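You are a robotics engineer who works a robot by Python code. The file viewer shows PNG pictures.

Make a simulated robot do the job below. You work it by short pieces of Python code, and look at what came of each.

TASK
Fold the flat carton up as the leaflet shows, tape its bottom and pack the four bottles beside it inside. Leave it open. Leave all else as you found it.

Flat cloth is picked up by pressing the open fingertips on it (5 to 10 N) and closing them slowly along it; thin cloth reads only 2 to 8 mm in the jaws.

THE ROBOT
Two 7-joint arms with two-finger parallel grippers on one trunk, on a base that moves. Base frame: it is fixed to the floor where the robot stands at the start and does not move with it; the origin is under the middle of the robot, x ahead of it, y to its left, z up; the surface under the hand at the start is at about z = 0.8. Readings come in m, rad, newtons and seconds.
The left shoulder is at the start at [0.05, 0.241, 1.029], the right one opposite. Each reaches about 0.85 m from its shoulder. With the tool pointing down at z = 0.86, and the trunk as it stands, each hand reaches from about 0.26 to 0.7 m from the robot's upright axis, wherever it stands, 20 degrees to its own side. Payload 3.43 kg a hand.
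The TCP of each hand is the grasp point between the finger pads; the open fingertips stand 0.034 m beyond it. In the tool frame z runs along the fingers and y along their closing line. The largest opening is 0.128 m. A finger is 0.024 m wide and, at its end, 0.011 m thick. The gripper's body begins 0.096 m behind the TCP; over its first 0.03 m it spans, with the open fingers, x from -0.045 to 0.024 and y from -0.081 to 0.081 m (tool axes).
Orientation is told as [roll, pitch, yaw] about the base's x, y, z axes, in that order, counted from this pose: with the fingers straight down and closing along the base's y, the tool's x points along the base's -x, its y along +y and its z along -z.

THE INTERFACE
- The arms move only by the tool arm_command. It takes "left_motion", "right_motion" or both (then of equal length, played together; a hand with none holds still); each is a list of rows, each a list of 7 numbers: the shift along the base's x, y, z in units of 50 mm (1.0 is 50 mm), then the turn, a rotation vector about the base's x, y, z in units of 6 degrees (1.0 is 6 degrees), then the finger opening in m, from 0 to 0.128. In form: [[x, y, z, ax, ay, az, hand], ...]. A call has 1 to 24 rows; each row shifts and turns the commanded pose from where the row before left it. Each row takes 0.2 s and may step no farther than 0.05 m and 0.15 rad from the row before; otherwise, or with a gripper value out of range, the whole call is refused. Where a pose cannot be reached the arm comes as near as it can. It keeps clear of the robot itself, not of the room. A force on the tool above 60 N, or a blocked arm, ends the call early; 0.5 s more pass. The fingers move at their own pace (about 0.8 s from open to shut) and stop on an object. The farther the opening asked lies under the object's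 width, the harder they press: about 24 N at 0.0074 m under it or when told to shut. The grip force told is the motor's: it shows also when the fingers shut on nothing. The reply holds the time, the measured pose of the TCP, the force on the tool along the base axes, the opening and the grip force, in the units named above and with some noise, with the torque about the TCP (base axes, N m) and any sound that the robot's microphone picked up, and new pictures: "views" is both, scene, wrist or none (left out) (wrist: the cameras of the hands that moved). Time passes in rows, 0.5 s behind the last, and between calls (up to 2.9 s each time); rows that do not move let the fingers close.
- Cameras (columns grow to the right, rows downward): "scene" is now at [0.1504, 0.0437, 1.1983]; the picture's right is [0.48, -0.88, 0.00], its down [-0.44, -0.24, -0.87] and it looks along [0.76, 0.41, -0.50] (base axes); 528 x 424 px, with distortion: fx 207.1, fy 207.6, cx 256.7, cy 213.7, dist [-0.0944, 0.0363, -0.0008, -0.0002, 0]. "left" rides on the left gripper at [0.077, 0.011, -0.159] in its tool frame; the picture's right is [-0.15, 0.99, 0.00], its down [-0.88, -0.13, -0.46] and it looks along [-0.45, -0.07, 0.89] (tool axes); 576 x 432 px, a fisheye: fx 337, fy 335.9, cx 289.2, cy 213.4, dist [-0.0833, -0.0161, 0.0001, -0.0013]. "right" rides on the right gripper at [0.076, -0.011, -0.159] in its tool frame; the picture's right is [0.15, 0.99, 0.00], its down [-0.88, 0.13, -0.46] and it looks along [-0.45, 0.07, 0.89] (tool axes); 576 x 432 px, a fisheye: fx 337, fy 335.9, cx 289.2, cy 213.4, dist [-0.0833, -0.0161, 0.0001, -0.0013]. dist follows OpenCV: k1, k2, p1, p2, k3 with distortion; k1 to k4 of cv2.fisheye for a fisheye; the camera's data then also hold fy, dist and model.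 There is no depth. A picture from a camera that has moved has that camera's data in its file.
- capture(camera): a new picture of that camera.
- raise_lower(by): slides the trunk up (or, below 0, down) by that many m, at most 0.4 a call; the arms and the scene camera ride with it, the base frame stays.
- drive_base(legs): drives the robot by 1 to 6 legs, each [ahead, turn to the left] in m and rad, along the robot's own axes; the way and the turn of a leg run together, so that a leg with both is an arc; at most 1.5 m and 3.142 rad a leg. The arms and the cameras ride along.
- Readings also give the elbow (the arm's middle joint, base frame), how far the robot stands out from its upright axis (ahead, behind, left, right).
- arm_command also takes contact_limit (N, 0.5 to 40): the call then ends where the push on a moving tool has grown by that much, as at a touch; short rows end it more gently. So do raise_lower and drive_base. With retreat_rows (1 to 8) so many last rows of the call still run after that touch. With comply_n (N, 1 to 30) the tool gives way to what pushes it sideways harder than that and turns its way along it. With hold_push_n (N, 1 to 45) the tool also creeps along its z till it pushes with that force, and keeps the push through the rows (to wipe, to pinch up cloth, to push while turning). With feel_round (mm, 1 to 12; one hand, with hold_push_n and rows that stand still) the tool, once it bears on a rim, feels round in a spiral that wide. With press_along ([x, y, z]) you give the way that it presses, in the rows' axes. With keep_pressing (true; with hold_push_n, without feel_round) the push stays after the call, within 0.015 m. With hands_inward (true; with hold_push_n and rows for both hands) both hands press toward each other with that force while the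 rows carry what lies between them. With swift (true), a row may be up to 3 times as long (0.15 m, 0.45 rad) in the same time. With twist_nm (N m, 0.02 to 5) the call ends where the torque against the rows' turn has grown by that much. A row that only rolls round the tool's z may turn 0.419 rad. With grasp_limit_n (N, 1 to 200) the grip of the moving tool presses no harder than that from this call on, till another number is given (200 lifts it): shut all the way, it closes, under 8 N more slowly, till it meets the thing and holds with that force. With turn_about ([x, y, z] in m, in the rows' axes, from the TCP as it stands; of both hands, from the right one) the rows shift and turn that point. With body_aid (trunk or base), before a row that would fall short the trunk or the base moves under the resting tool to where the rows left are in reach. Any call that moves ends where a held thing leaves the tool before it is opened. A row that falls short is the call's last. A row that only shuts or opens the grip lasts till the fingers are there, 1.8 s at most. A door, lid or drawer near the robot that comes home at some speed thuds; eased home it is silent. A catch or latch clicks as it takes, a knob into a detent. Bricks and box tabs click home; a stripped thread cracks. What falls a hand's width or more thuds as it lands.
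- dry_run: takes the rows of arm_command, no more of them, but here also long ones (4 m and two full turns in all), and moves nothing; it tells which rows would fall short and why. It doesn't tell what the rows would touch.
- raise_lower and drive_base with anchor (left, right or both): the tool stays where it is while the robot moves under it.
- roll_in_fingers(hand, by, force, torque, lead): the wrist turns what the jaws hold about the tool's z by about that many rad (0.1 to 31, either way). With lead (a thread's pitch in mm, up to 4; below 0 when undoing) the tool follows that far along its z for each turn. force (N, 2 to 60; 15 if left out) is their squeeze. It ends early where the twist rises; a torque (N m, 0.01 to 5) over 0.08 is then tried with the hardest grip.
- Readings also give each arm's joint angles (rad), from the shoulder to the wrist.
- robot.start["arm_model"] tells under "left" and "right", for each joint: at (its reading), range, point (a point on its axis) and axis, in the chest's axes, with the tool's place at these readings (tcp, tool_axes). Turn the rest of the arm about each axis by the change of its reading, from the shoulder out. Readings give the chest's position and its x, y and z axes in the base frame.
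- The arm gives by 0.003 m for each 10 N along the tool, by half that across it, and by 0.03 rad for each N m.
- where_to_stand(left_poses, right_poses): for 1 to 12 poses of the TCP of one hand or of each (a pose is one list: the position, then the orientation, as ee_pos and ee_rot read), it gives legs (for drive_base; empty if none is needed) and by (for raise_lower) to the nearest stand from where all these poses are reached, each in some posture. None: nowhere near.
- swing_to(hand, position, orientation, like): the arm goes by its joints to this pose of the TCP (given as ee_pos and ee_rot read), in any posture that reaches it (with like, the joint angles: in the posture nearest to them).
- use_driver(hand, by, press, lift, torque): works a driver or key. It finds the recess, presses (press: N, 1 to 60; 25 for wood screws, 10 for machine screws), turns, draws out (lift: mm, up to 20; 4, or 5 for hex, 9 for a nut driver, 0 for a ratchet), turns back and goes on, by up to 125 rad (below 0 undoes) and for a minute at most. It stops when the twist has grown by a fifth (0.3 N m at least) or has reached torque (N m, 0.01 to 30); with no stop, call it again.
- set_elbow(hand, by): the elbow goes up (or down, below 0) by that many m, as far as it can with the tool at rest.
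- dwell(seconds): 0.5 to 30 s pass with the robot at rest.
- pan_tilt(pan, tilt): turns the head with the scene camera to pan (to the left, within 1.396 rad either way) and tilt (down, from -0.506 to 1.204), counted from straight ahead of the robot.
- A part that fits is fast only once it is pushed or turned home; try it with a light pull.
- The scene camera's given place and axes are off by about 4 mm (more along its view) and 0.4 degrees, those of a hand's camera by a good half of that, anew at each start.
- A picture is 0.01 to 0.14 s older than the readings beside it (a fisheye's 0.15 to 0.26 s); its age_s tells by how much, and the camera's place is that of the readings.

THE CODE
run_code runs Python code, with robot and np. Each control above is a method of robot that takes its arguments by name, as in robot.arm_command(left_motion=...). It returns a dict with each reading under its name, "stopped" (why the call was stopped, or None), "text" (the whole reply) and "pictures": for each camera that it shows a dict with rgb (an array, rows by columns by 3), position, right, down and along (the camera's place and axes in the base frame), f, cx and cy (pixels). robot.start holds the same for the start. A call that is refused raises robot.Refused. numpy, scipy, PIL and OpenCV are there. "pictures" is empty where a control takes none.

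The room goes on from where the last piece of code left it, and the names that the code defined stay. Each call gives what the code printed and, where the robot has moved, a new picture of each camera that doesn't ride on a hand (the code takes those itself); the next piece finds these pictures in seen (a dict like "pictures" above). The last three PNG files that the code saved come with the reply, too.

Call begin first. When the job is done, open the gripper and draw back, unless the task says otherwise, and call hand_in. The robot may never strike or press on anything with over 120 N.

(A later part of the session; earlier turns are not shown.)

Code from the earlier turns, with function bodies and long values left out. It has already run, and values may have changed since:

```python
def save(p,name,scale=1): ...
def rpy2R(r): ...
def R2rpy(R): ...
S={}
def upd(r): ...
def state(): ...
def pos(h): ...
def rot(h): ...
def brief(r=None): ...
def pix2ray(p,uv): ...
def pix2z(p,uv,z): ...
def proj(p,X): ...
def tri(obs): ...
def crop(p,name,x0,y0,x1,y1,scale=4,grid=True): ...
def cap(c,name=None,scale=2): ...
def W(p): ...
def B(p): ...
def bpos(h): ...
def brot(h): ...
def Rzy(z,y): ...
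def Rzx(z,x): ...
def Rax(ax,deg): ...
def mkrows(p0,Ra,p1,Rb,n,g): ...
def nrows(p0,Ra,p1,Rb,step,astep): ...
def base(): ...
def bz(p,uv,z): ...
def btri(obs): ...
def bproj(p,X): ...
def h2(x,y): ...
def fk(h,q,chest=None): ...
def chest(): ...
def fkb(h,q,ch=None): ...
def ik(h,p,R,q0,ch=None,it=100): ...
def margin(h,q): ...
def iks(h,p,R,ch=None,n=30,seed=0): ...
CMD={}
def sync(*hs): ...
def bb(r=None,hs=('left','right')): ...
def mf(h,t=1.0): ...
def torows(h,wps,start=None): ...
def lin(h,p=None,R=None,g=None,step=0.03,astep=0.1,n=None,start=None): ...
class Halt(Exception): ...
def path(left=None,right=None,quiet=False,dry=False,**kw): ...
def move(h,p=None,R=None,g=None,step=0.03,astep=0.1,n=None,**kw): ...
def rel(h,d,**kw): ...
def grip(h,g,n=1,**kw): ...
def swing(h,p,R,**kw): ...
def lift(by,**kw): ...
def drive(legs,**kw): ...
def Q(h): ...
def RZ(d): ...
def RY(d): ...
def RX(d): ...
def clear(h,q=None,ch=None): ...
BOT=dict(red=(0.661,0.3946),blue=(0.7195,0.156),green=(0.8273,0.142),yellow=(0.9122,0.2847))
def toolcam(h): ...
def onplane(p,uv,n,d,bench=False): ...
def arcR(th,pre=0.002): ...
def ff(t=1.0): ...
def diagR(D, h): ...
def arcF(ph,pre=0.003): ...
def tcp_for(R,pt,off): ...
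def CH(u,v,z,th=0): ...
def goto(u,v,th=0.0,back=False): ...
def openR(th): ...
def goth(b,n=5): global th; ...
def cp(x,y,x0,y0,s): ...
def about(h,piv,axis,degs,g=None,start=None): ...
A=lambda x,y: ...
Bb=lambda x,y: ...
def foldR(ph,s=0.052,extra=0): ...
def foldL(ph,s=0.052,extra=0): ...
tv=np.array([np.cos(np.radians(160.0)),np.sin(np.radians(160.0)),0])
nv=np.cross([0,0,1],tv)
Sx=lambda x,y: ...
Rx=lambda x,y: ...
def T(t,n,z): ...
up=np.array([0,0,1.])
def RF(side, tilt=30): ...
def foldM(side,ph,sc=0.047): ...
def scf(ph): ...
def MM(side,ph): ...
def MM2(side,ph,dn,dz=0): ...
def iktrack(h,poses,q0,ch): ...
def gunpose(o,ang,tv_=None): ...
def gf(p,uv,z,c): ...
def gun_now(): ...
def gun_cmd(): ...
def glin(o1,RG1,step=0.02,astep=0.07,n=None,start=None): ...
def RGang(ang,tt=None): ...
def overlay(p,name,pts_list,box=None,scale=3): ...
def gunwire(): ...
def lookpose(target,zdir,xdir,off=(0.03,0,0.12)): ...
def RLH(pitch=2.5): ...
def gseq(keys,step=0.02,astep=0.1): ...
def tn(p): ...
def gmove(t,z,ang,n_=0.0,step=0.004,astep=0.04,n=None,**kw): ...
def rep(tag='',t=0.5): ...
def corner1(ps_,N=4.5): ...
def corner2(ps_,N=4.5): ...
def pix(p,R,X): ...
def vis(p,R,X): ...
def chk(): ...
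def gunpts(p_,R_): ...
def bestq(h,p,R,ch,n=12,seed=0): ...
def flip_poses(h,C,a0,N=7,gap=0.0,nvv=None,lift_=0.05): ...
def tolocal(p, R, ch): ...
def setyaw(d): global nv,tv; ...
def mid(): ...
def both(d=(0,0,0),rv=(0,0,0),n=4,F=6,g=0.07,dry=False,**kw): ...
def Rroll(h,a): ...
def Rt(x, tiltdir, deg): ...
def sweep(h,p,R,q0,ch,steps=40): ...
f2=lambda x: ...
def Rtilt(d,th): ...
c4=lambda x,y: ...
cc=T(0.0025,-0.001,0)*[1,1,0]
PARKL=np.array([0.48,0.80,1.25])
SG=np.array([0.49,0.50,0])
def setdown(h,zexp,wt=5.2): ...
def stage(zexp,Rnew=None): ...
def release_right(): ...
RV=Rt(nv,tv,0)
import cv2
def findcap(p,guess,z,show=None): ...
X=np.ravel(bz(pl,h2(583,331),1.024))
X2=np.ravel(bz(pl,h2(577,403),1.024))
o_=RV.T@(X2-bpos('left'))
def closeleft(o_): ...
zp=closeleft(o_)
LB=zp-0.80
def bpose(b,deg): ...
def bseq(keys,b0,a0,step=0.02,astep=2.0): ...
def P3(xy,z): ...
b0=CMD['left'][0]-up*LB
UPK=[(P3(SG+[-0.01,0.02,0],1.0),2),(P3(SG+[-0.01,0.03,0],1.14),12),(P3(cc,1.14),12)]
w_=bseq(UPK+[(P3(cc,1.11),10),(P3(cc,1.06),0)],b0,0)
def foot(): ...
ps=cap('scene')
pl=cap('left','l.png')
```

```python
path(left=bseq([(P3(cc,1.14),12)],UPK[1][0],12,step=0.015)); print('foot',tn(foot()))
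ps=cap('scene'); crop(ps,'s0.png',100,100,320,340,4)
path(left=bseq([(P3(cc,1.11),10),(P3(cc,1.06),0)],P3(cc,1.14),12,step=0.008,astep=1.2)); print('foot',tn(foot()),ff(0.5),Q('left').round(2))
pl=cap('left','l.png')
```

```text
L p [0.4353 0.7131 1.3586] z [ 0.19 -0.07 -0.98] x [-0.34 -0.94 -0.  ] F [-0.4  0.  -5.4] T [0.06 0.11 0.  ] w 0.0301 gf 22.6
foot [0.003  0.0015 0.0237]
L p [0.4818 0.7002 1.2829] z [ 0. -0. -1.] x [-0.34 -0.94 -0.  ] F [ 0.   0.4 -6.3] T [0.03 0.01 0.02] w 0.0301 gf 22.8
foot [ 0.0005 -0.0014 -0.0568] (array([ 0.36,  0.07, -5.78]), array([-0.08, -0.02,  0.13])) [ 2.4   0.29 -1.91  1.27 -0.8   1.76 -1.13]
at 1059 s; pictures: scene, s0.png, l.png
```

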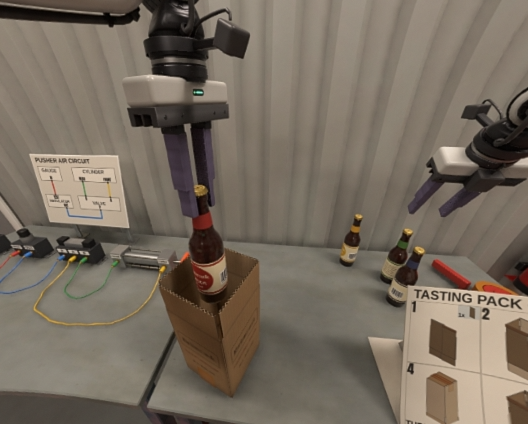

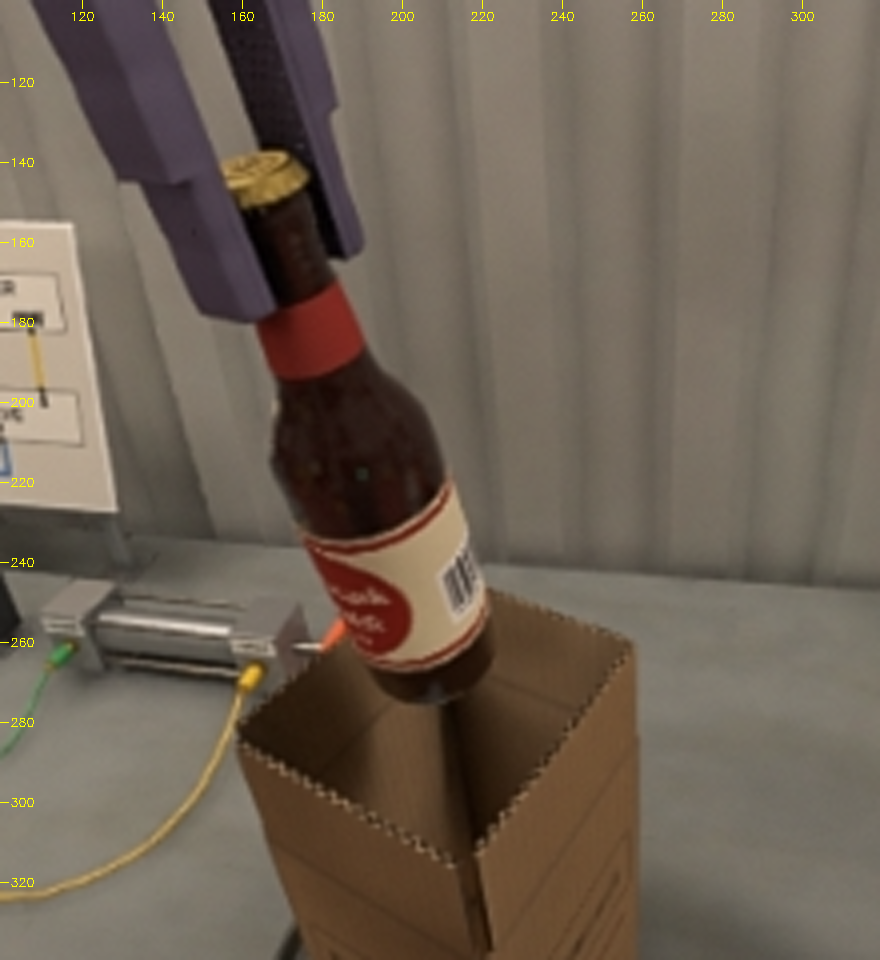

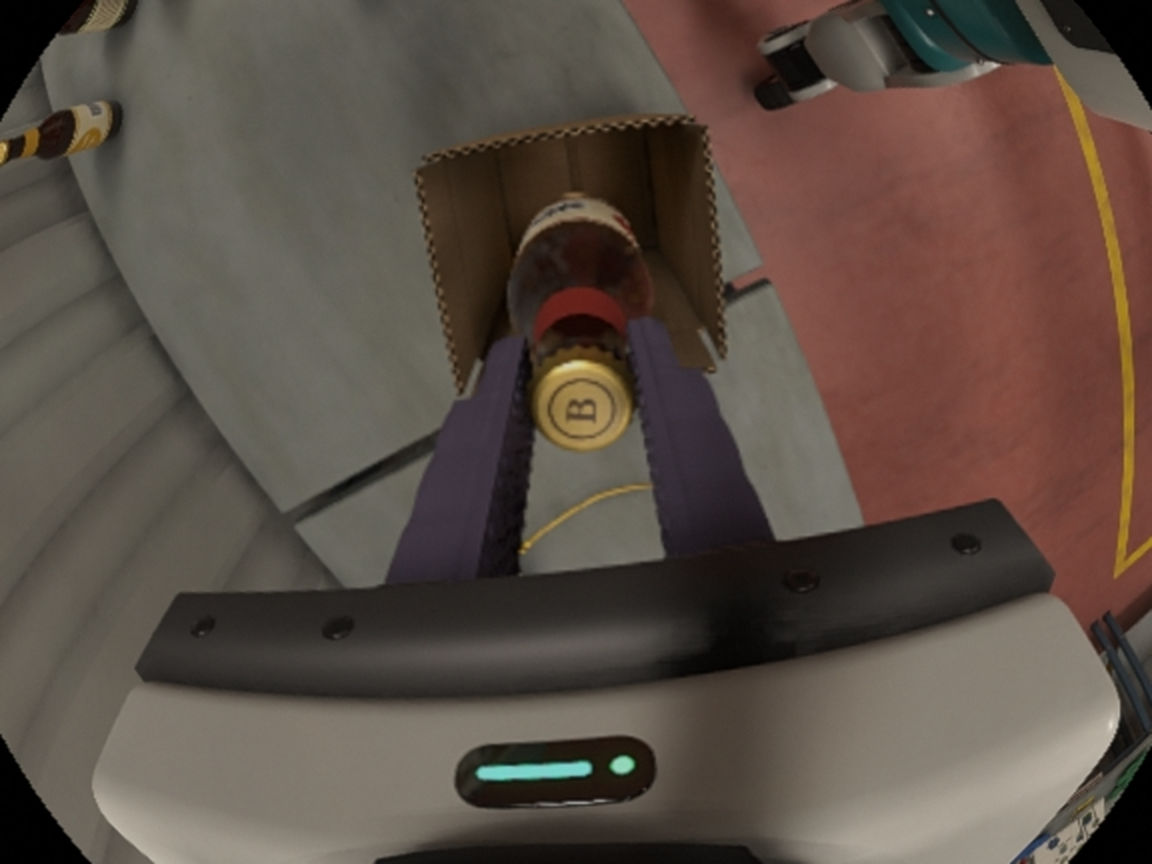

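```python
def C3(t,n,z): return cc+tv*t+nv*n+up*z
def tofoot(b,step=0.015,**kw): return move('left',np.array(b)+up*LB,RV,0.0,step=step,**kw)
tofoot(C3(-0.022,-0.022,1.0),quiet=True); tofoot(C3(-0.028,-0.027,0.86),contact_limit=5)
tofoot(C3(-0.0335,-0.032,0.825),step=0.005,contact_limit=5); print('foot',tn(foot()),ff(0.5))
pl=cap('left','l.png'); ps=cap('scene'); crop(ps,'s.png',110,160,310,400,4)
```

```text
L p [0.5172 0.7159 1.083 ] z [-0.  0. -1.] x [-0.34 -0.94  0.  ] F [ 0.4 -0.4 -5.5] T [-0.02  0.02 -0.02] w 0.0301 gf 22.2
L p [0.5233 0.718  1.0496] z [ 0.  0. -1.] x [-0.34 -0.94  0.  ] F [ 0.9  0.1 -4.8] T [0.03 0.   0.01] w 0.0301 gf 22.5
foot [-0.032  -0.0324 -0.2901] (array([-0.03, -0.19, -5.58]), array([ 0.04, -0.16,  0.  ]))
at 1069 s; pictures: scene, l.png, s.png
```

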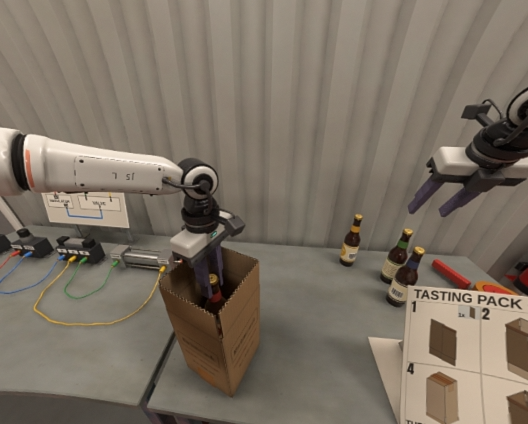

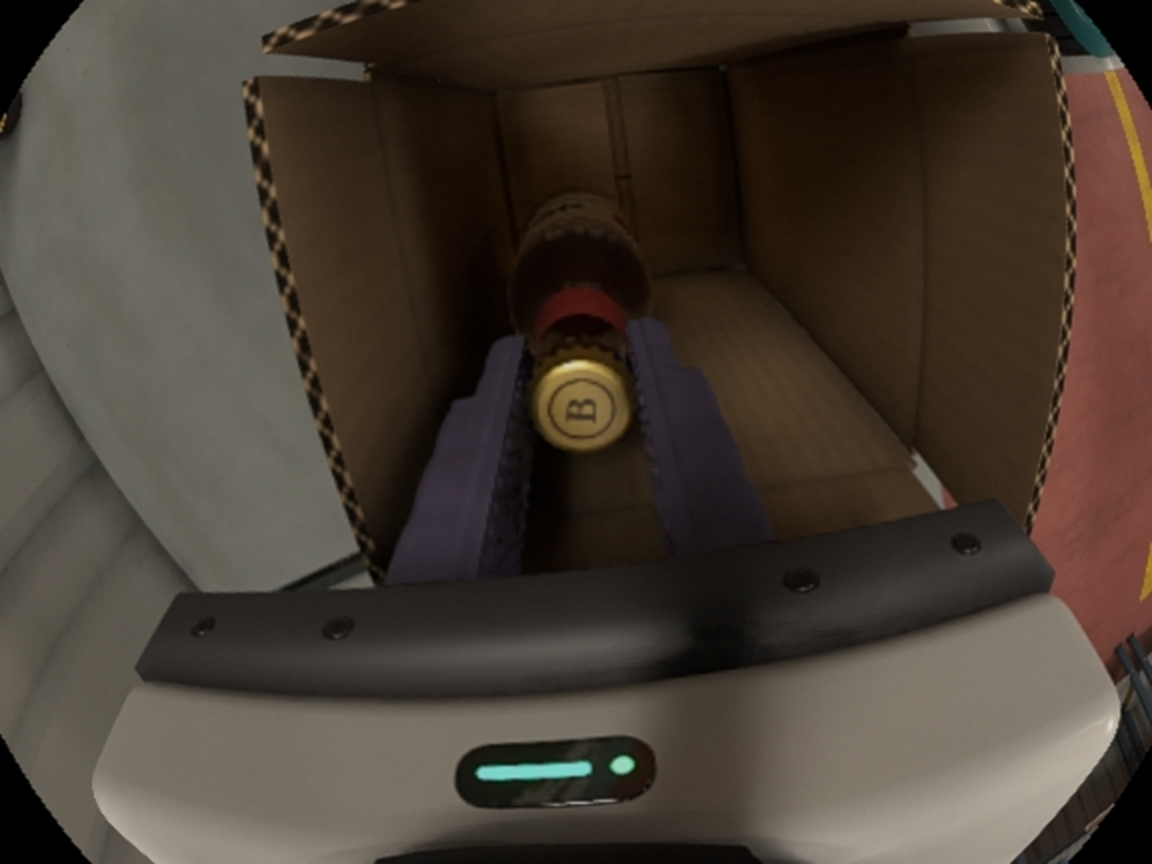

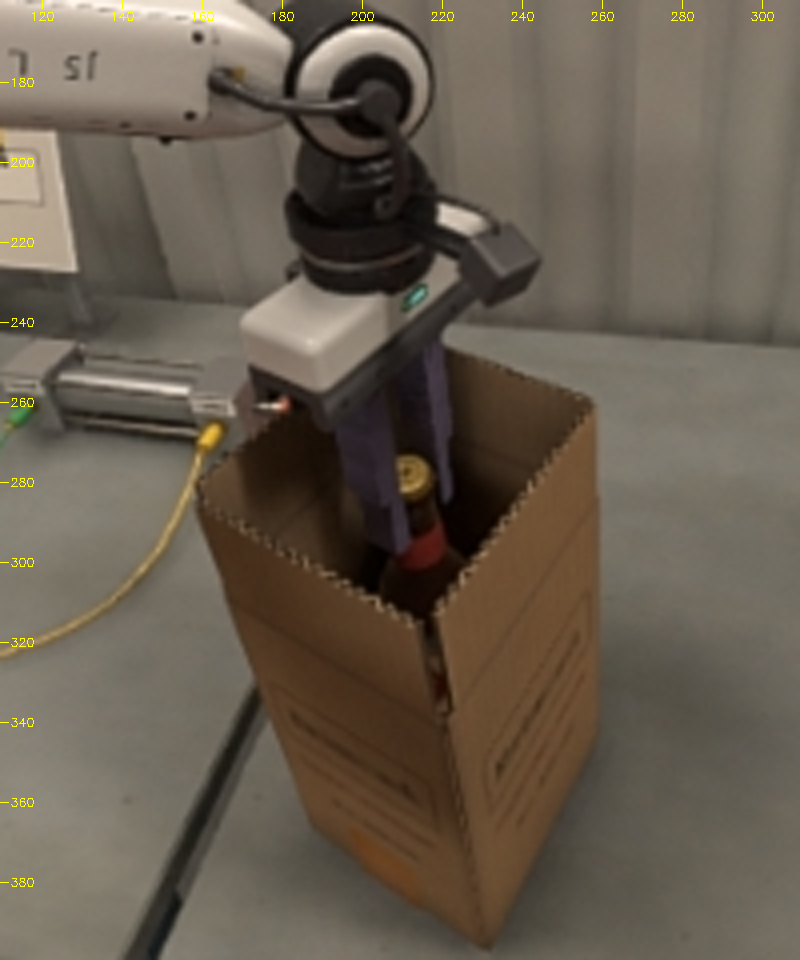

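```python
for (x,y),z_ in(((497,92),.807),((728,66),.807),((747,266),.807),((370,66),1.048),((912,457),1.048),((910,25),1.048),((252,82),1.114),((1052,38),1.114),((378,575),1.114),((1032,525),1.114)):
    print(z_,tn(np.ravel(bz(pl,h2(x,y),z_))))
rel('left',-tv*0.0012-nv*0.0005,n=1,quiet=True)
f_=setdown('left',0.807+LB); print(tn(foot()),foot())
```

```text
0.807 [-0.0644  0.0653 -0.309 ]
0.807 [ 0.0735  0.0654 -0.309 ]
0.807 [ 0.0705 -0.0642 -0.309 ]
1.048 [-0.0669  0.0663 -0.068 ]
1.048 [ 0.0674 -0.0633 -0.068 ]
1.048 [ 0.0712  0.066  -0.068 ]
1.114 [-0.0666  0.0606 -0.002 ]
1.114 [ 0.0694  0.0611 -0.002 ]
1.114 [-0.0685 -0.0299 -0.002 ]
1.114 [ 0.0684 -0.0434 -0.002 ]
down [0.5238 0.7196 1.0326] [ 0.21  0.54 -0.61]
[-0.0321 -0.0345 -0.3071] [0.5241 0.72   0.8089]
at 1074 s; pictures: scene
```

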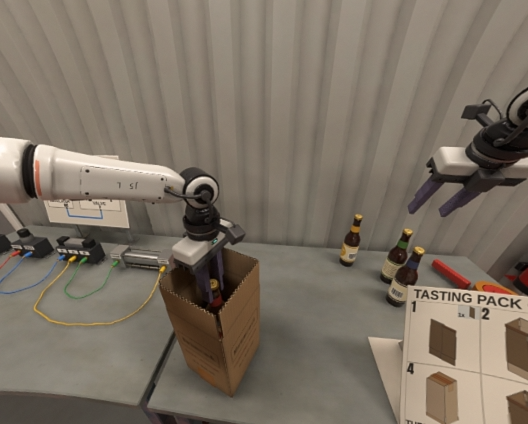

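```python
def release_left():
    grip('left',0.0355,4); 
    rel('left',(0,0,0.05),n=8,quiet=True); t_=tn(CMD['left'][0])
    move('left',C3(t_[0]*0.7,t_[1]*0.7,1.17),RV,0.0355,step=0.015,quiet=True)
    move('left',C3(0,-0.045,1.19),RV,0.09,step=0.015); robot.dwell(seconds=0.5)
    return cap('left')
def bright(p,name,box=(160,0,410,230),s=4,gain=2.2):
    q=dict(p); q['rgb']=(255*np.clip(p['rgb']/255.,0,1)**(1/gain)).astype(np.uint8); crop(q,name,*box,s)
pl=release_left(); bright(pl,'l.png',gain=1.6)
```

```text
L p [0.5239 0.7199 1.0327] z [ 0.  0. -1.] x [-0.34 -0.94 -0.  ] F [ 0.2 -0.6  1.2] T [-0.01  0.02 -0.01] w 0.035 gf 0.0
L p [0.4939 0.7424 1.1909] z [ 0.  0. -1.] x [-0.34 -0.94 -0.  ] F [ 0.9 -0.3  0. ] T [-0.   -0.02 -0.03] w 0.0899 gf 0.1
at 1081 s; pictures: scene, l.png
```

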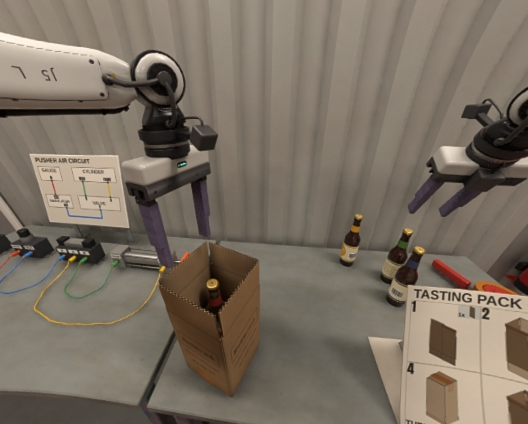

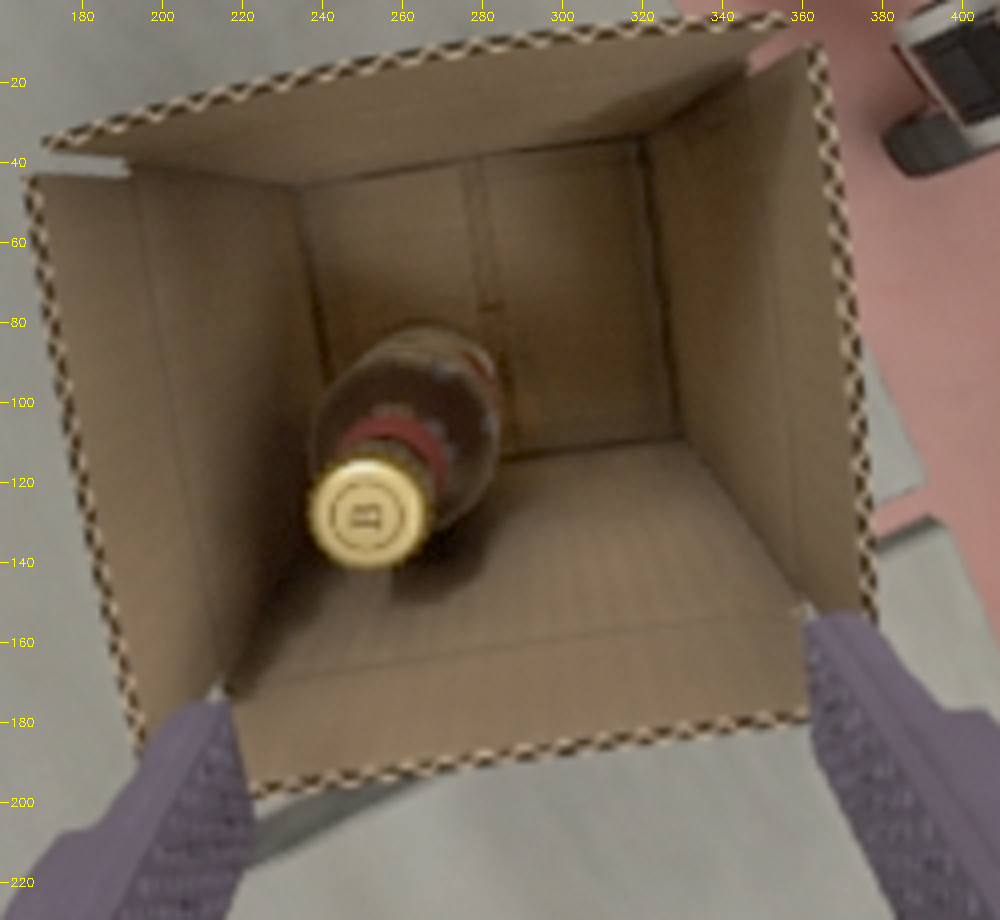

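```python
cb=lambda x,y:cp(x,y,160,0,4)
print('cap',tn(np.ravel(bz(pl,cb(367,516),1.033))),[tn(np.ravel(bz(pl,cb(x,y),0.809)))[:2] for x,y in((298,188),(648,133),(686,437))])
move('left',PARKL,RV,0.055)
del BOT['red']
BOT['blue']=(0.718,0.1546); BOT['green']=(0.820,0.138); BOT['yellow']=(0.904,0.279)
def shoulder(h): return fkb(h,Q(h))[2][1]
def over(name,tilt,back=0.07,zg=1.006,d=None):
    b_=np.array([*BOT[name],zg]); d_=(b_-shoulder('right')) if d is None else d
    R_=Rtilt(d_,tilt); pre=b_-R_[:,2]*back
    w_=lin('right',pre+[-0.01,0,0.06],R_,0.06,step=0.025); w_+=lin('right',pre,R_,0.06,step=0.015,start=w_[-1][:2])
    full=w_+lin('right',b_,R_,0.06,start=w_[-1][:2])
    r=path(right=full,dry=True); q_=Q('right')
    for p_,Rr,g_ in full:
        q_,e_=ik('right',p_,Rr,q_)
    print(q_.round(2),e_,clear('right',q_))
    return w_,R_,'every row' in r['text']
w_,Rg_,ok=over('blue',25)
if ok:
    path(right=w_); robot.dwell(seconds=0.5); print(clear('right')); pr=cap('right','r.png'); X=findcap(pr,BOT['blue'],1.024)
```

```text
cap [-0.0295 -0.0336 -0.083 ] [array([-0.0667,  0.0647]), array([0.0735, 0.0661]), array([ 0.0712, -0.0646])]
L p [0.4776 0.8017 1.2488] z [ 0.  0. -1.] x [-0.34 -0.94 -0.  ] F [ 0.4  0.5 -0.6] T [0.01 0.01 0.02] w 0.0547 gf 0.1
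every row is in reach
[ 1.79  1.   -1.95  1.28 -1.69  1.08  0.73] 7.743714328445909e-06 {'leaf': 0.079, 'blue': 0.028, 'green': 0.103, 'yellow': 0.194, 'tab': 0.247}
R p [0.6882 0.1585 1.0677] z [ 0.41 -0.12 -0.91] x [ 0.87 -0.24  0.42] F [0.5 0.3 0.4] T [ 0.01 -0.02 -0.02] w 0.0599 gf 0.2
{'leaf': 0.089, 'blue': 0.096, 'green': 0.162, 'yellow': 0.247, 'tab': 0.308}
cap px [285.5 156.3] r 20.9 exp 22.2 [0.7202 0.1538 1.021 ]
at 1085 s; pictures: scene, r.png
```

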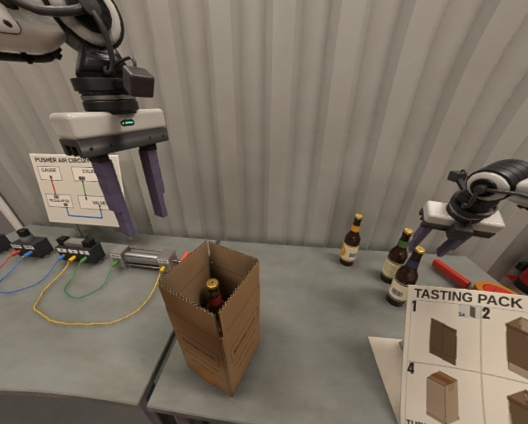

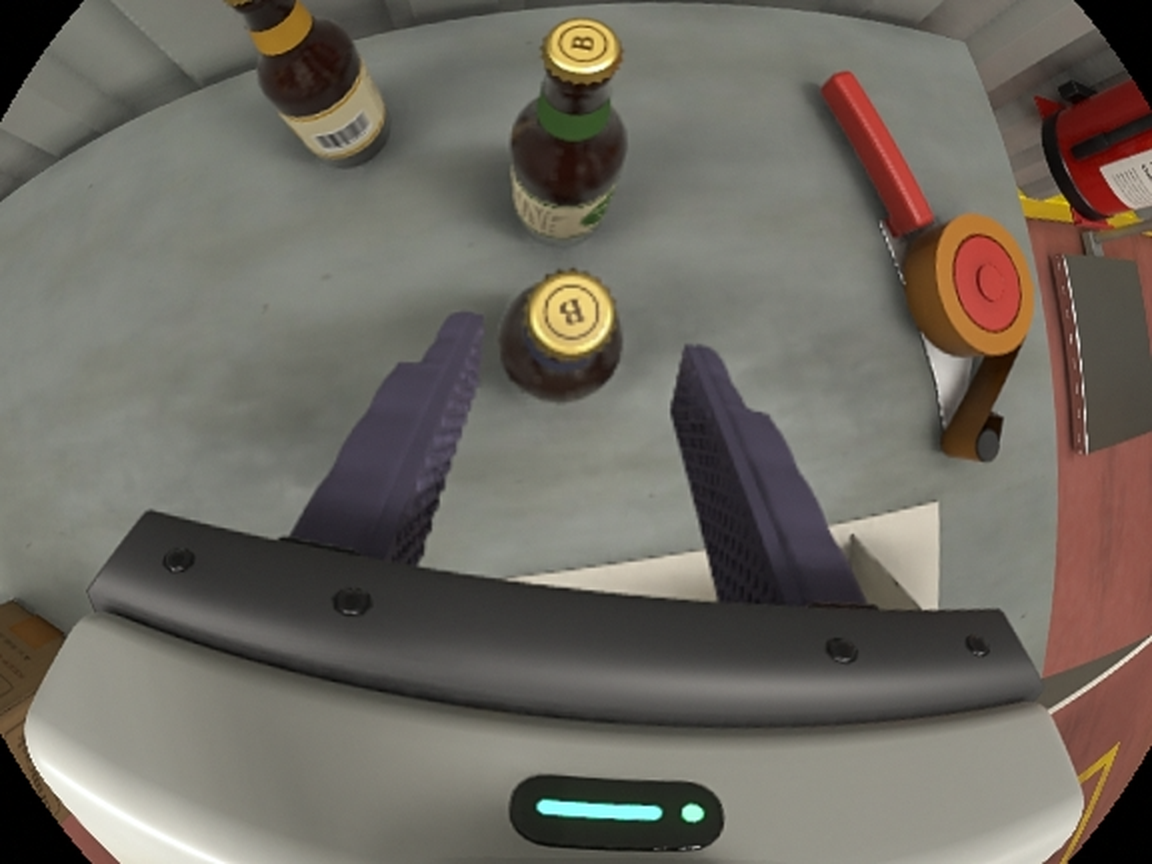

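```python
print('green',np.ravel(bz(pr,h2(583,45),1.024)))
def pick_right(X,R_,zg=1.006):
    move('right',[X[0],X[1],zg],R_,0.06,step=0.01,quiet=True); robot.dwell(seconds=0.5)
    p=cap('right','r0.png'); X2=findcap(p,X,1.024); o=R_.T@(X2-bpos('right')); print('off',o,clear('right'))
    if abs(o[1])>0.008: raise Halt('off centre')
    rel('right',R_[:,1]*o[1],n=2,quiet=True)
    grip('right',0.04,2,quiet=True); grip('right',0.032,2,quiet=True); grip('right',0.0,3); print(ff(0.5))
    z=bpos('right')[2]; rel('right',(0,0,0.025),n=6); print(ff(0.7)); return z
zr=pick_right(X,Rg_); pr=cap('right','r.png')
```

```text
green [0.8232 0.1358 1.024 ]
cap px [284.9 205.4] r 29.4 exp 31.0 [0.7196 0.1555 1.021 ]
off [ 0.0067 -0.0039 -0.0166] {'leaf': 0.079, 'blue': 0.025, 'green': 0.1, 'yellow': 0.194, 'tab': 0.244}
R p [0.7195 0.1555 1.0064] z [ 0.41 -0.12 -0.9 ] x [ 0.87 -0.24  0.43] F [-0.1 -0.7 -0.3] T [-0.01 -0.06  0.03] w 0.0306 gf 24.2
(array([0.07, 0.26, 0.08]), array([-0.56, -1.03, -0.21]))
R p [0.7213 0.1557 1.0294] z [ 0.41 -0.12 -0.91] x [ 0.87 -0.24  0.42] F [-0.9 -0.5 -5.8] T [ 0.03 -0.01 -0.02] w 0.0306 gf 23.9
(array([ 0.35,  0.21, -0.11]), array([-0.18,  0.23, -5.58]))
at 1094 s; pictures: scene, r0.png, r.png
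```

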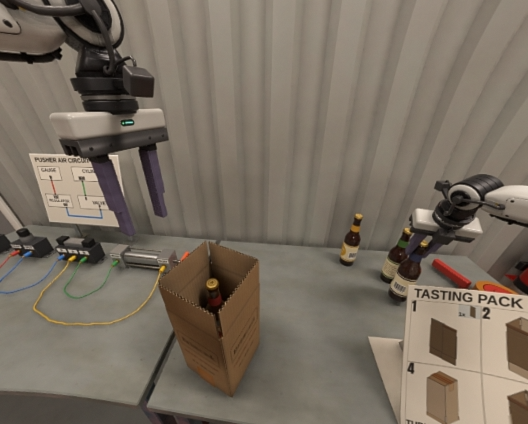

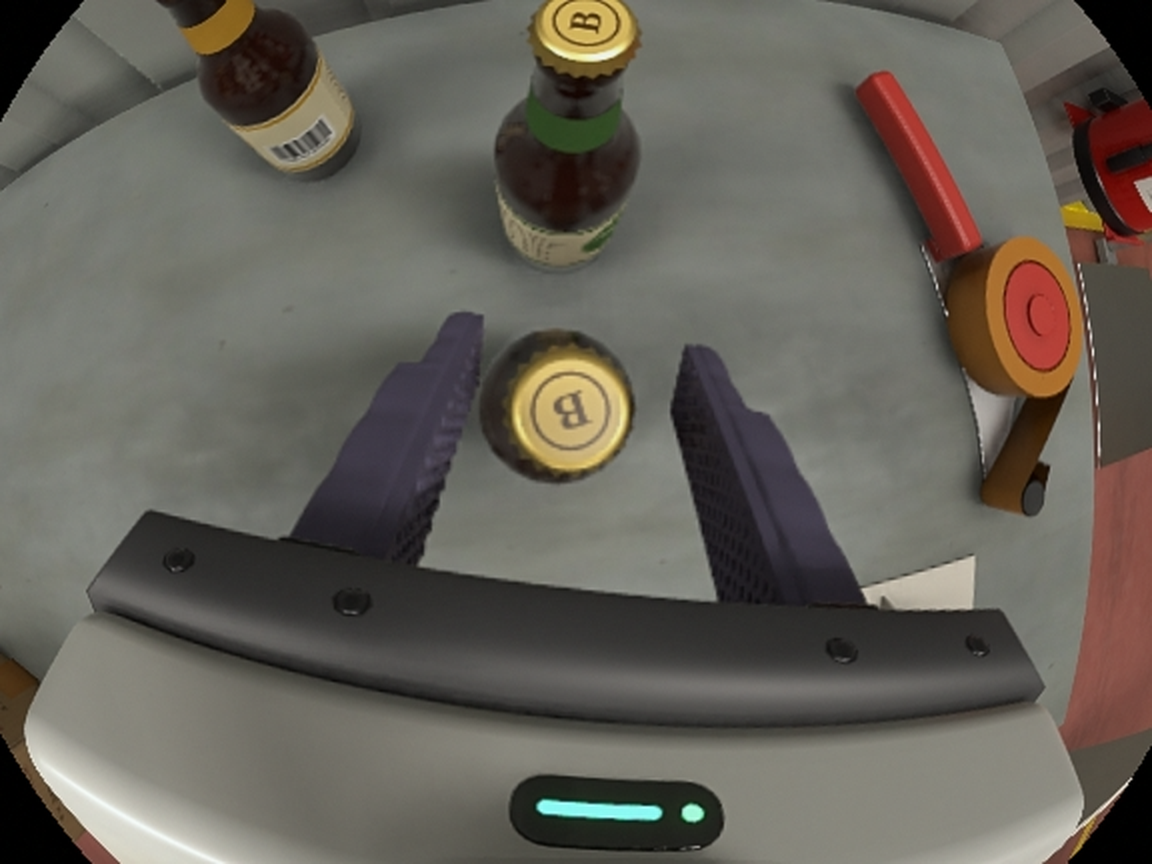

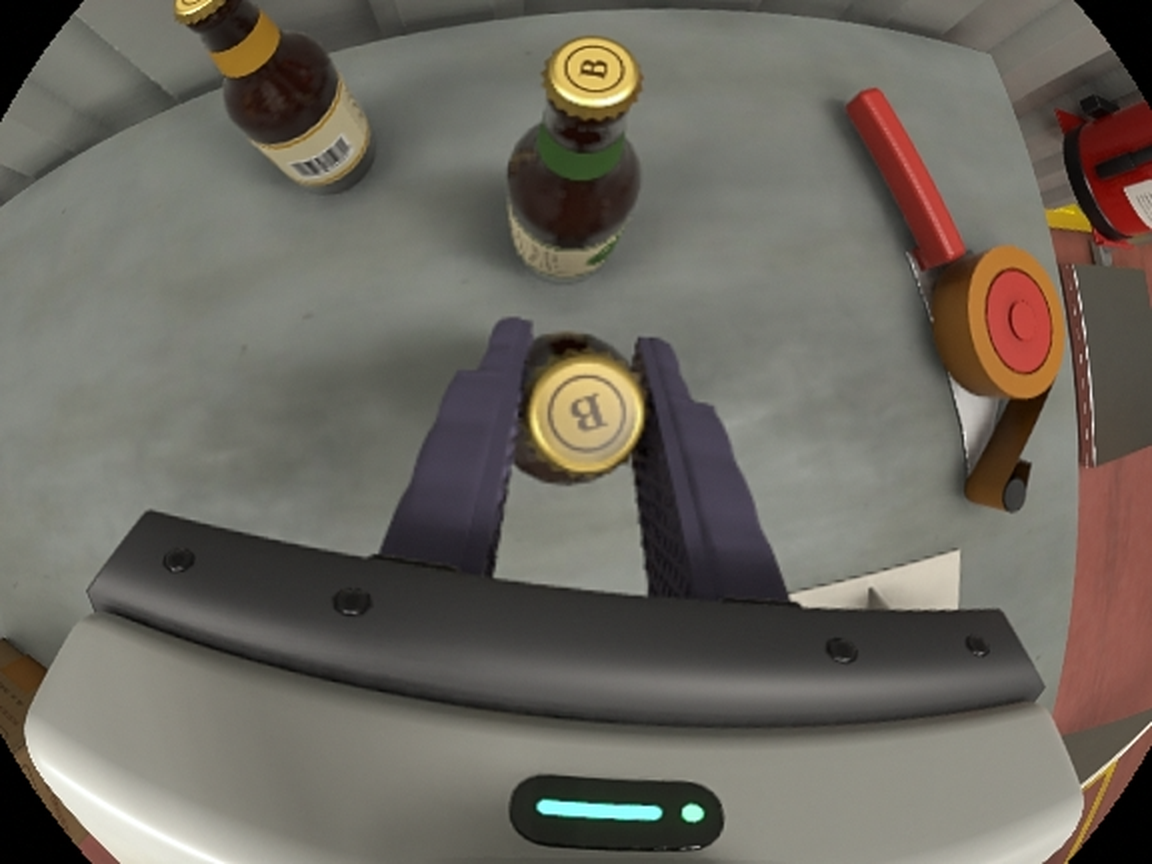

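```python
del BOT['blue']; BOT['green']=(0.8232,0.1358)
def carry(z,tilt,via=((0.69,0.41),),dend=(1,0.25)):
    w=[];st=CMD['right']
    pts=[np.array([*v,z+0.045]) for v in via]+[SG+[0,0,z+0.025]]
    for k,p in enumerate(pts):
        R_=Rtilt(dend,tilt) if k==len(pts)-1 else Rtilt(p-shoulder('right'),tilt)
        w+=lin('right',p,R_,0.0,step=0.015,astep=0.05,start=st); st=(p,R_)
    q=Q('right'); cl=1
    for p,R_,g in w:
        q,e=ik('right',p,R_,q); cl=min(cl,min(clear('right',q).values()))
    print('min clear',cl)
    r=path(right=w+lin('right',SG+[0,0,z-0.002],None if False else st[1],0.0,start=st),dry=True)
    if 'every row' not in r['text'] or cl<0.03: raise Halt('dry')
    path(right=w); print(clear('right'),Q('right').round(2)); setdown('right',z)
carry(zr,25)
ps=cap('scene'); crop(ps,'s.png',200,200,400,400,5)
```

```text
min clear 0.075
every row is in reach
R p [0.4889 0.4999 1.0304] z [ 0.41  0.1  -0.91] x [0.88 0.22 0.42] F [ 0.5 -0.1 -5.9] T [-0.03 -0.04  0.02] w 0.0306 gf 24.1
{'leaf': 0.13, 'green': 0.435, 'yellow': 0.439, 'tab': 0.27} [ 1.91  0.65 -1.86  2.22 -1.85  1.3   1.51]
down [0.4873 0.4996 1.0058] [-0.42 -0.89  2.21]
at 1109 s; pictures: scene, s.png
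```

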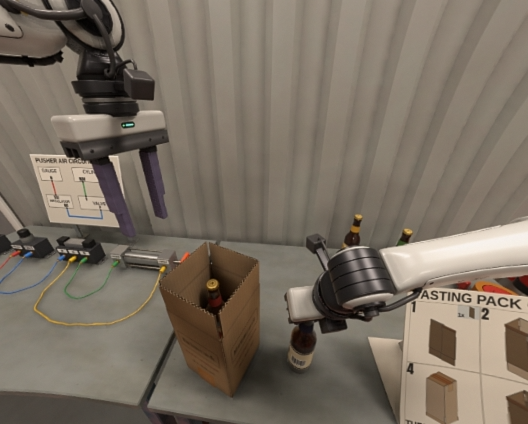

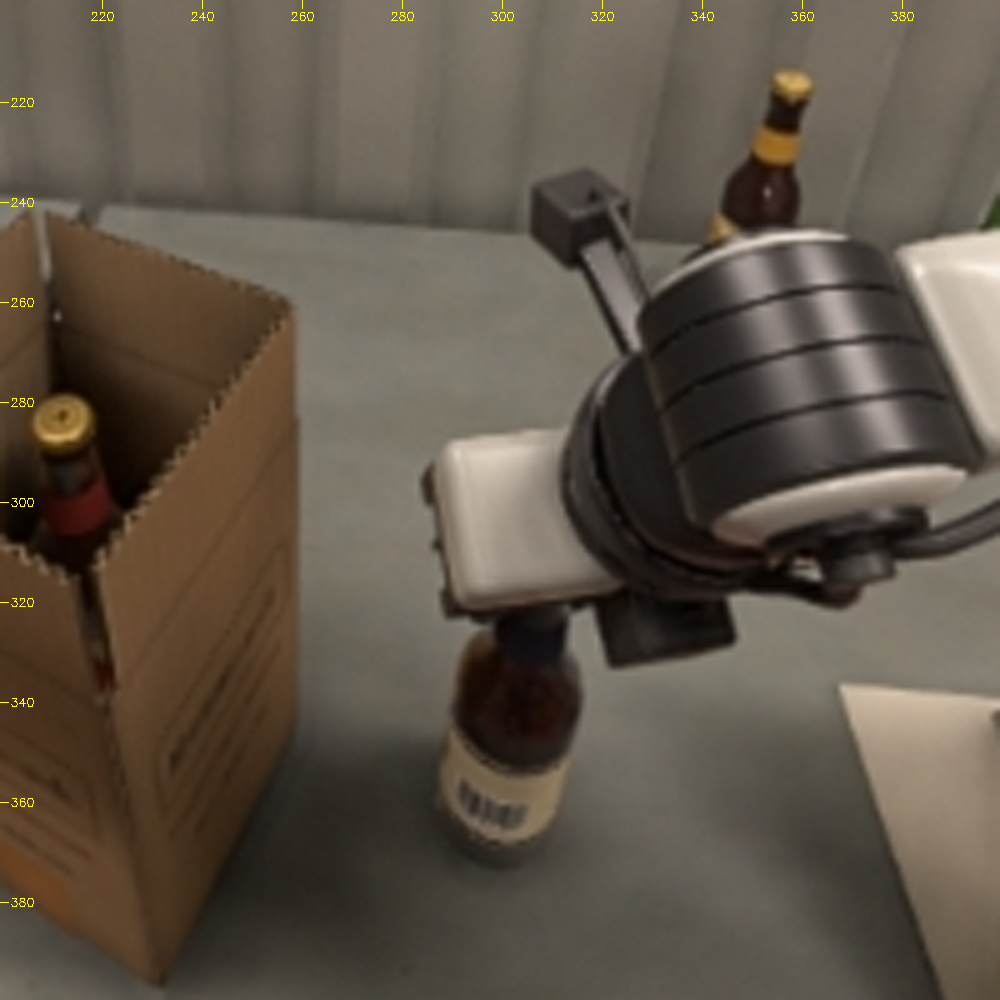

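```python
rel('right',(0,0,0.0007),n=1,quiet=True); release_right()
def pick_left():
    global LB
    w=lin('left',SG+[0,0.02,1.2],RV,0.055); w+=lin('left',SG+[0,0,1.09],RV,0.055,start=w[-1][:2],step=0.02)
    path(left=w,quiet=True); robot.dwell(seconds=0.5); p=cap('left'); X=findcap(p,SG,1.024)
    if np.linalg.norm(X[:2]-SG[:2])>0.015: raise Halt('far')
    move('left',[X[0],X[1],1.065],RV,0.05,step=0.01,quiet=True)
    move('left',[X[0],X[1],1.025],RV,0.05,step=0.008,quiet=True); robot.dwell(seconds=0.5)
    p=cap('left','l0.png'); X2=findcap(p,X,1.024); o=RV.T@(X2-bpos('left')); print(o)
    if np.abs(o[:2]).max()>0.008: raise Halt('off')
    LB=closeleft(o)-0.80; print('LB',LB)
    p=cap('left','l.png'); X3=findcap(p,bpos('left'),bpos('left')[2]+0.224-LB); print('held cap',brot('left').T@(X3-bpos('left')))
pick_left()
```

```text
R p [0.6567 0.2215 1.2012] z [ 0.5  -0.05 -0.87] x [ 0.86 -0.08  0.5 ] F [0.9 0.8 0. ] T [0.   0.   0.01] w 0.0605 gf 0.1
cap px [287.5 165.5] r 18.4 exp 20.7 [0.4878 0.5024 1.021 ]
cap px [280.4 202.9] r 23.3 exp 27.6 [0.4869 0.5025 1.021 ]
[-0.0005 -0.0029  0.0031]
L p [0.4878 0.5034 1.0238] z [ 0.01  0.   -1.  ] x [-0.34 -0.94 -0.  ] F [0.4 0.3 0.9] T [ 0.05  0.05 -0.02] w 0.0299 gf 22.7
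(array([ 0.23, -0.02,  0.03]), array([ 0.11,  0.22, -0.07]))
L p [0.4876 0.5021 1.0534] z [ 0.  0. -1.] x [-0.34 -0.94 -0.  ] F [-0.5  0.  -6.4] T [ 0.04 -0.02  0.  ] w 0.0299 gf 22.1
(array([-0.34, -0.16, -5.76]), array([ 0.18, -0.22, -0.26]))
LB 0.2238
cap px [289.9 198.2] r 23.0 exp 27.7 [0.486  0.5015 1.0504]
held cap [0.0015 0.0015 0.0028]
at 1131 s; pictures: scene, l0.png, l.png
```

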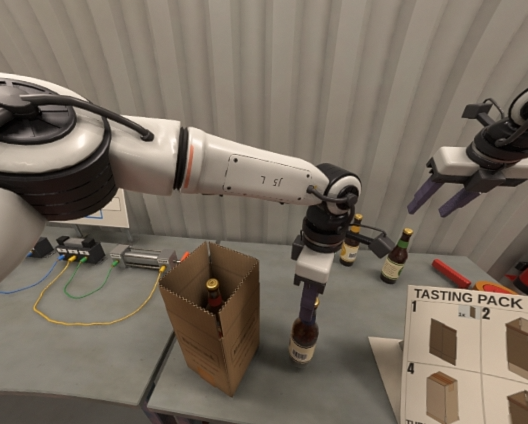

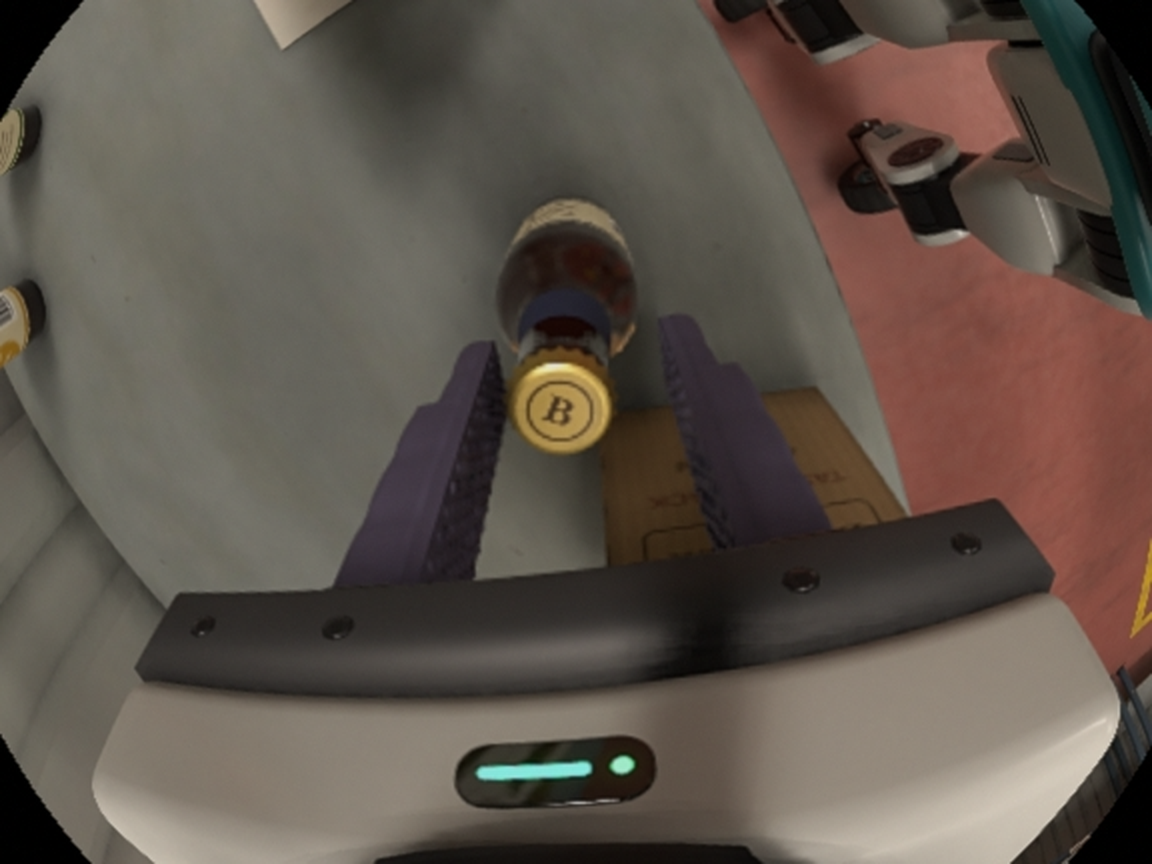

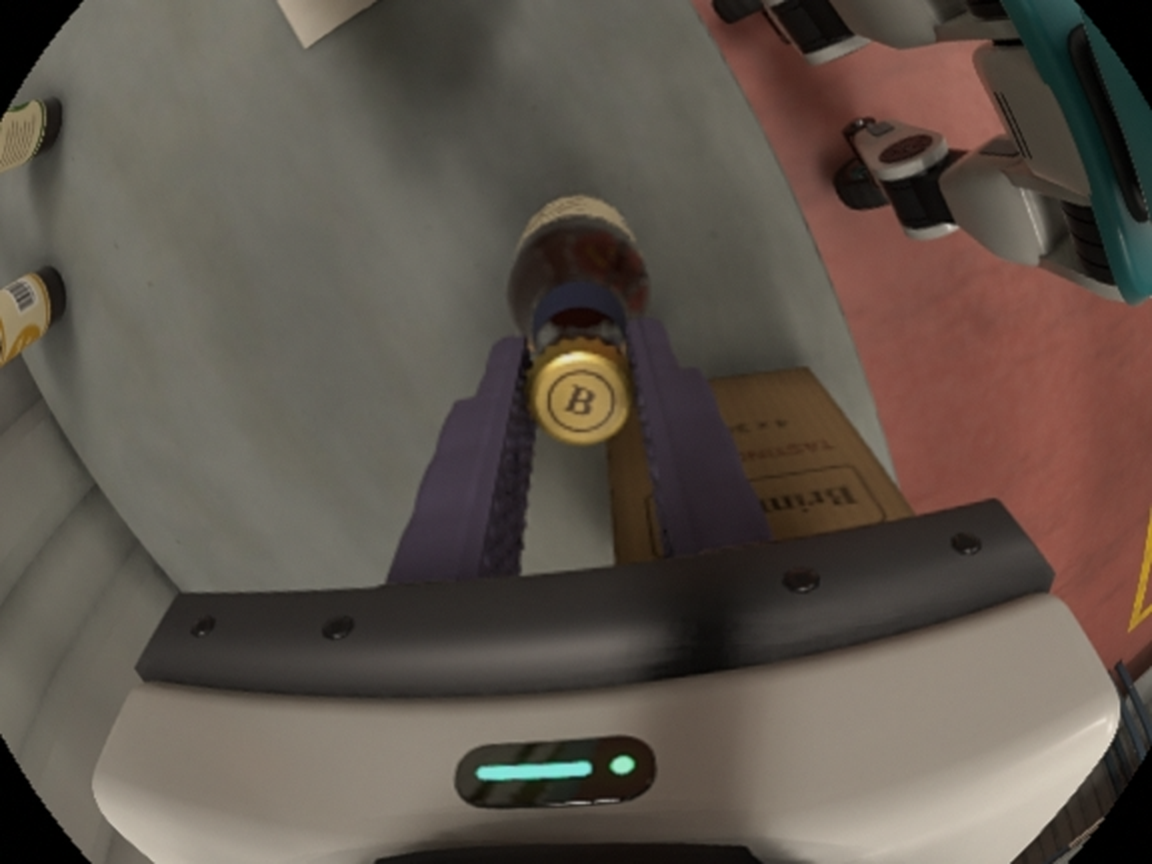

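```python
def enter(t=0.0,n=0.0):
    b0=CMD['left'][0]-up*LB
    keys=[(P3(SG+[-0.01,0.02,0],1.0),2),(P3(SG+[-0.01,0.03,0],1.14),12)]
    e=C3(t,n,0)
    r=path(left=bseq(keys+[(P3(e,1.14),12),(P3(e,1.11),10),(P3(e,1.06),0)],b0,0),dry=True)
    if 'every row' not in r['text']: raise Halt('dry')
    path(left=bseq(keys,b0,0),quiet=True); print(foot(),S['left_grip_width'],Q('left').round(2))
    if foot()[2]<1.135: raise Halt('low')
    path(left=bseq([(P3(e,1.14),12)],keys[1][0],12,step=0.015),quiet=True)
    path(left=bseq([(P3(e,1.11),10),(P3(e,1.06),0)],P3(e,1.14),12,step=0.008,astep=1.2)); print('foot',tn(foot()))
enter(0.005,0.0)
tofoot(C3(0.031,-0.028,1.045),step=0.008,quiet=True)
r=tofoot(C3(0.034,-0.031,0.95),contact_limit=3,step=0.01); print('foot',tn(foot()),ff(0.5))
pl=cap('left'); bright(pl,'l.png',(150,0,430,260),4,1.6)
```

```text
every row is in reach
[0.4769 0.5311 1.1409] 0.0299 [ 2.57  0.01 -1.73  1.13 -0.74  1.7  -0.89]
L p [0.4737 0.7028 1.2822] z [-0. -0. -1.] x [-0.34 -0.94  0.  ] F [-0.3 -0.3 -5.1] T [-0.01  0.06  0.  ] w 0.0299 gf 22.4
foot [ 0.0092 -0.0004 -0.0576]
L p [0.4582 0.7397 1.174 ] z [-0.  0. -1.] x [-0.34 -0.94 -0.  ] F [-0.2  1.  -5. ] T [ 0.03 -0.01 -0.02] w 0.0299 gf 22.5
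foot [ 0.0373 -0.0312 -0.1658] (array([ 0.  , -0.27, -5.31]), array([ 0.23, -0.03, -0.47]))
at 1148 s; pictures: scene, l.png
```

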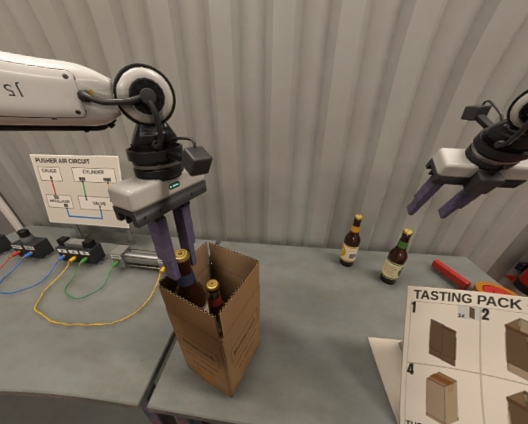

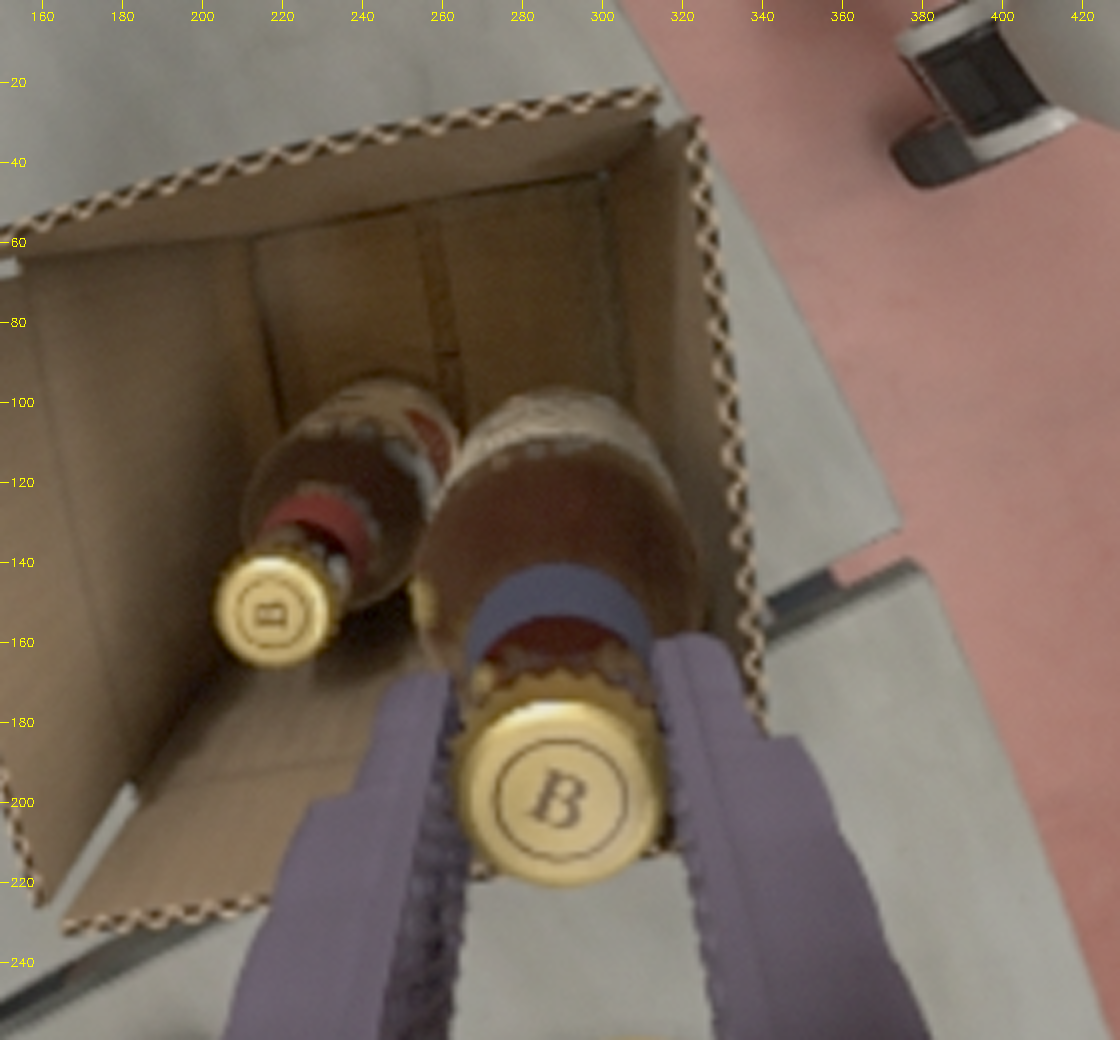

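```python
def sink(t,n,zs,lim=3):
    for z in zs:
        e=C3(t,n,0)-foot(); e[2]=0
        if np.linalg.norm(e)>0.0008: rel('left',e*0.85,n=2,quiet=True)
        p=CMD['left'][0].copy(); p[2]=z+LB
        r=move('left',p,RV,0.0,step=0.01,contact_limit=lim,quiet=True); f=ff(0.5)[0]; print(tn(foot()),round(foot()[2],4),np.array([f@tv,f@nv,f[2]]).round(1))
        if r['stopped']: return False
    return True
ok=sink(0.0335,-0.033,(0.92,0.88,0.85)) and sink(0.0335,-0.0355,(0.822,))
pl=cap('left'); bright(pl,'l.png',(40,0,460,300),2.7,1.6)
```

```text
[ 0.033  -0.0327 -0.1968] 0.9192 [-0.1  0.2 -5.2]
[ 0.0344 -0.0314 -0.2361] 0.8799 [ 0.2  0.1 -5.3]
[ 0.033  -0.0344 -0.2665] 0.8495 [ 0.   0.1 -6. ]
[ 0.0347 -0.0358 -0.2947] 0.8213 [ 0.5 -0.  -5.3]
at 1159 s; pictures: scene, l.png
```

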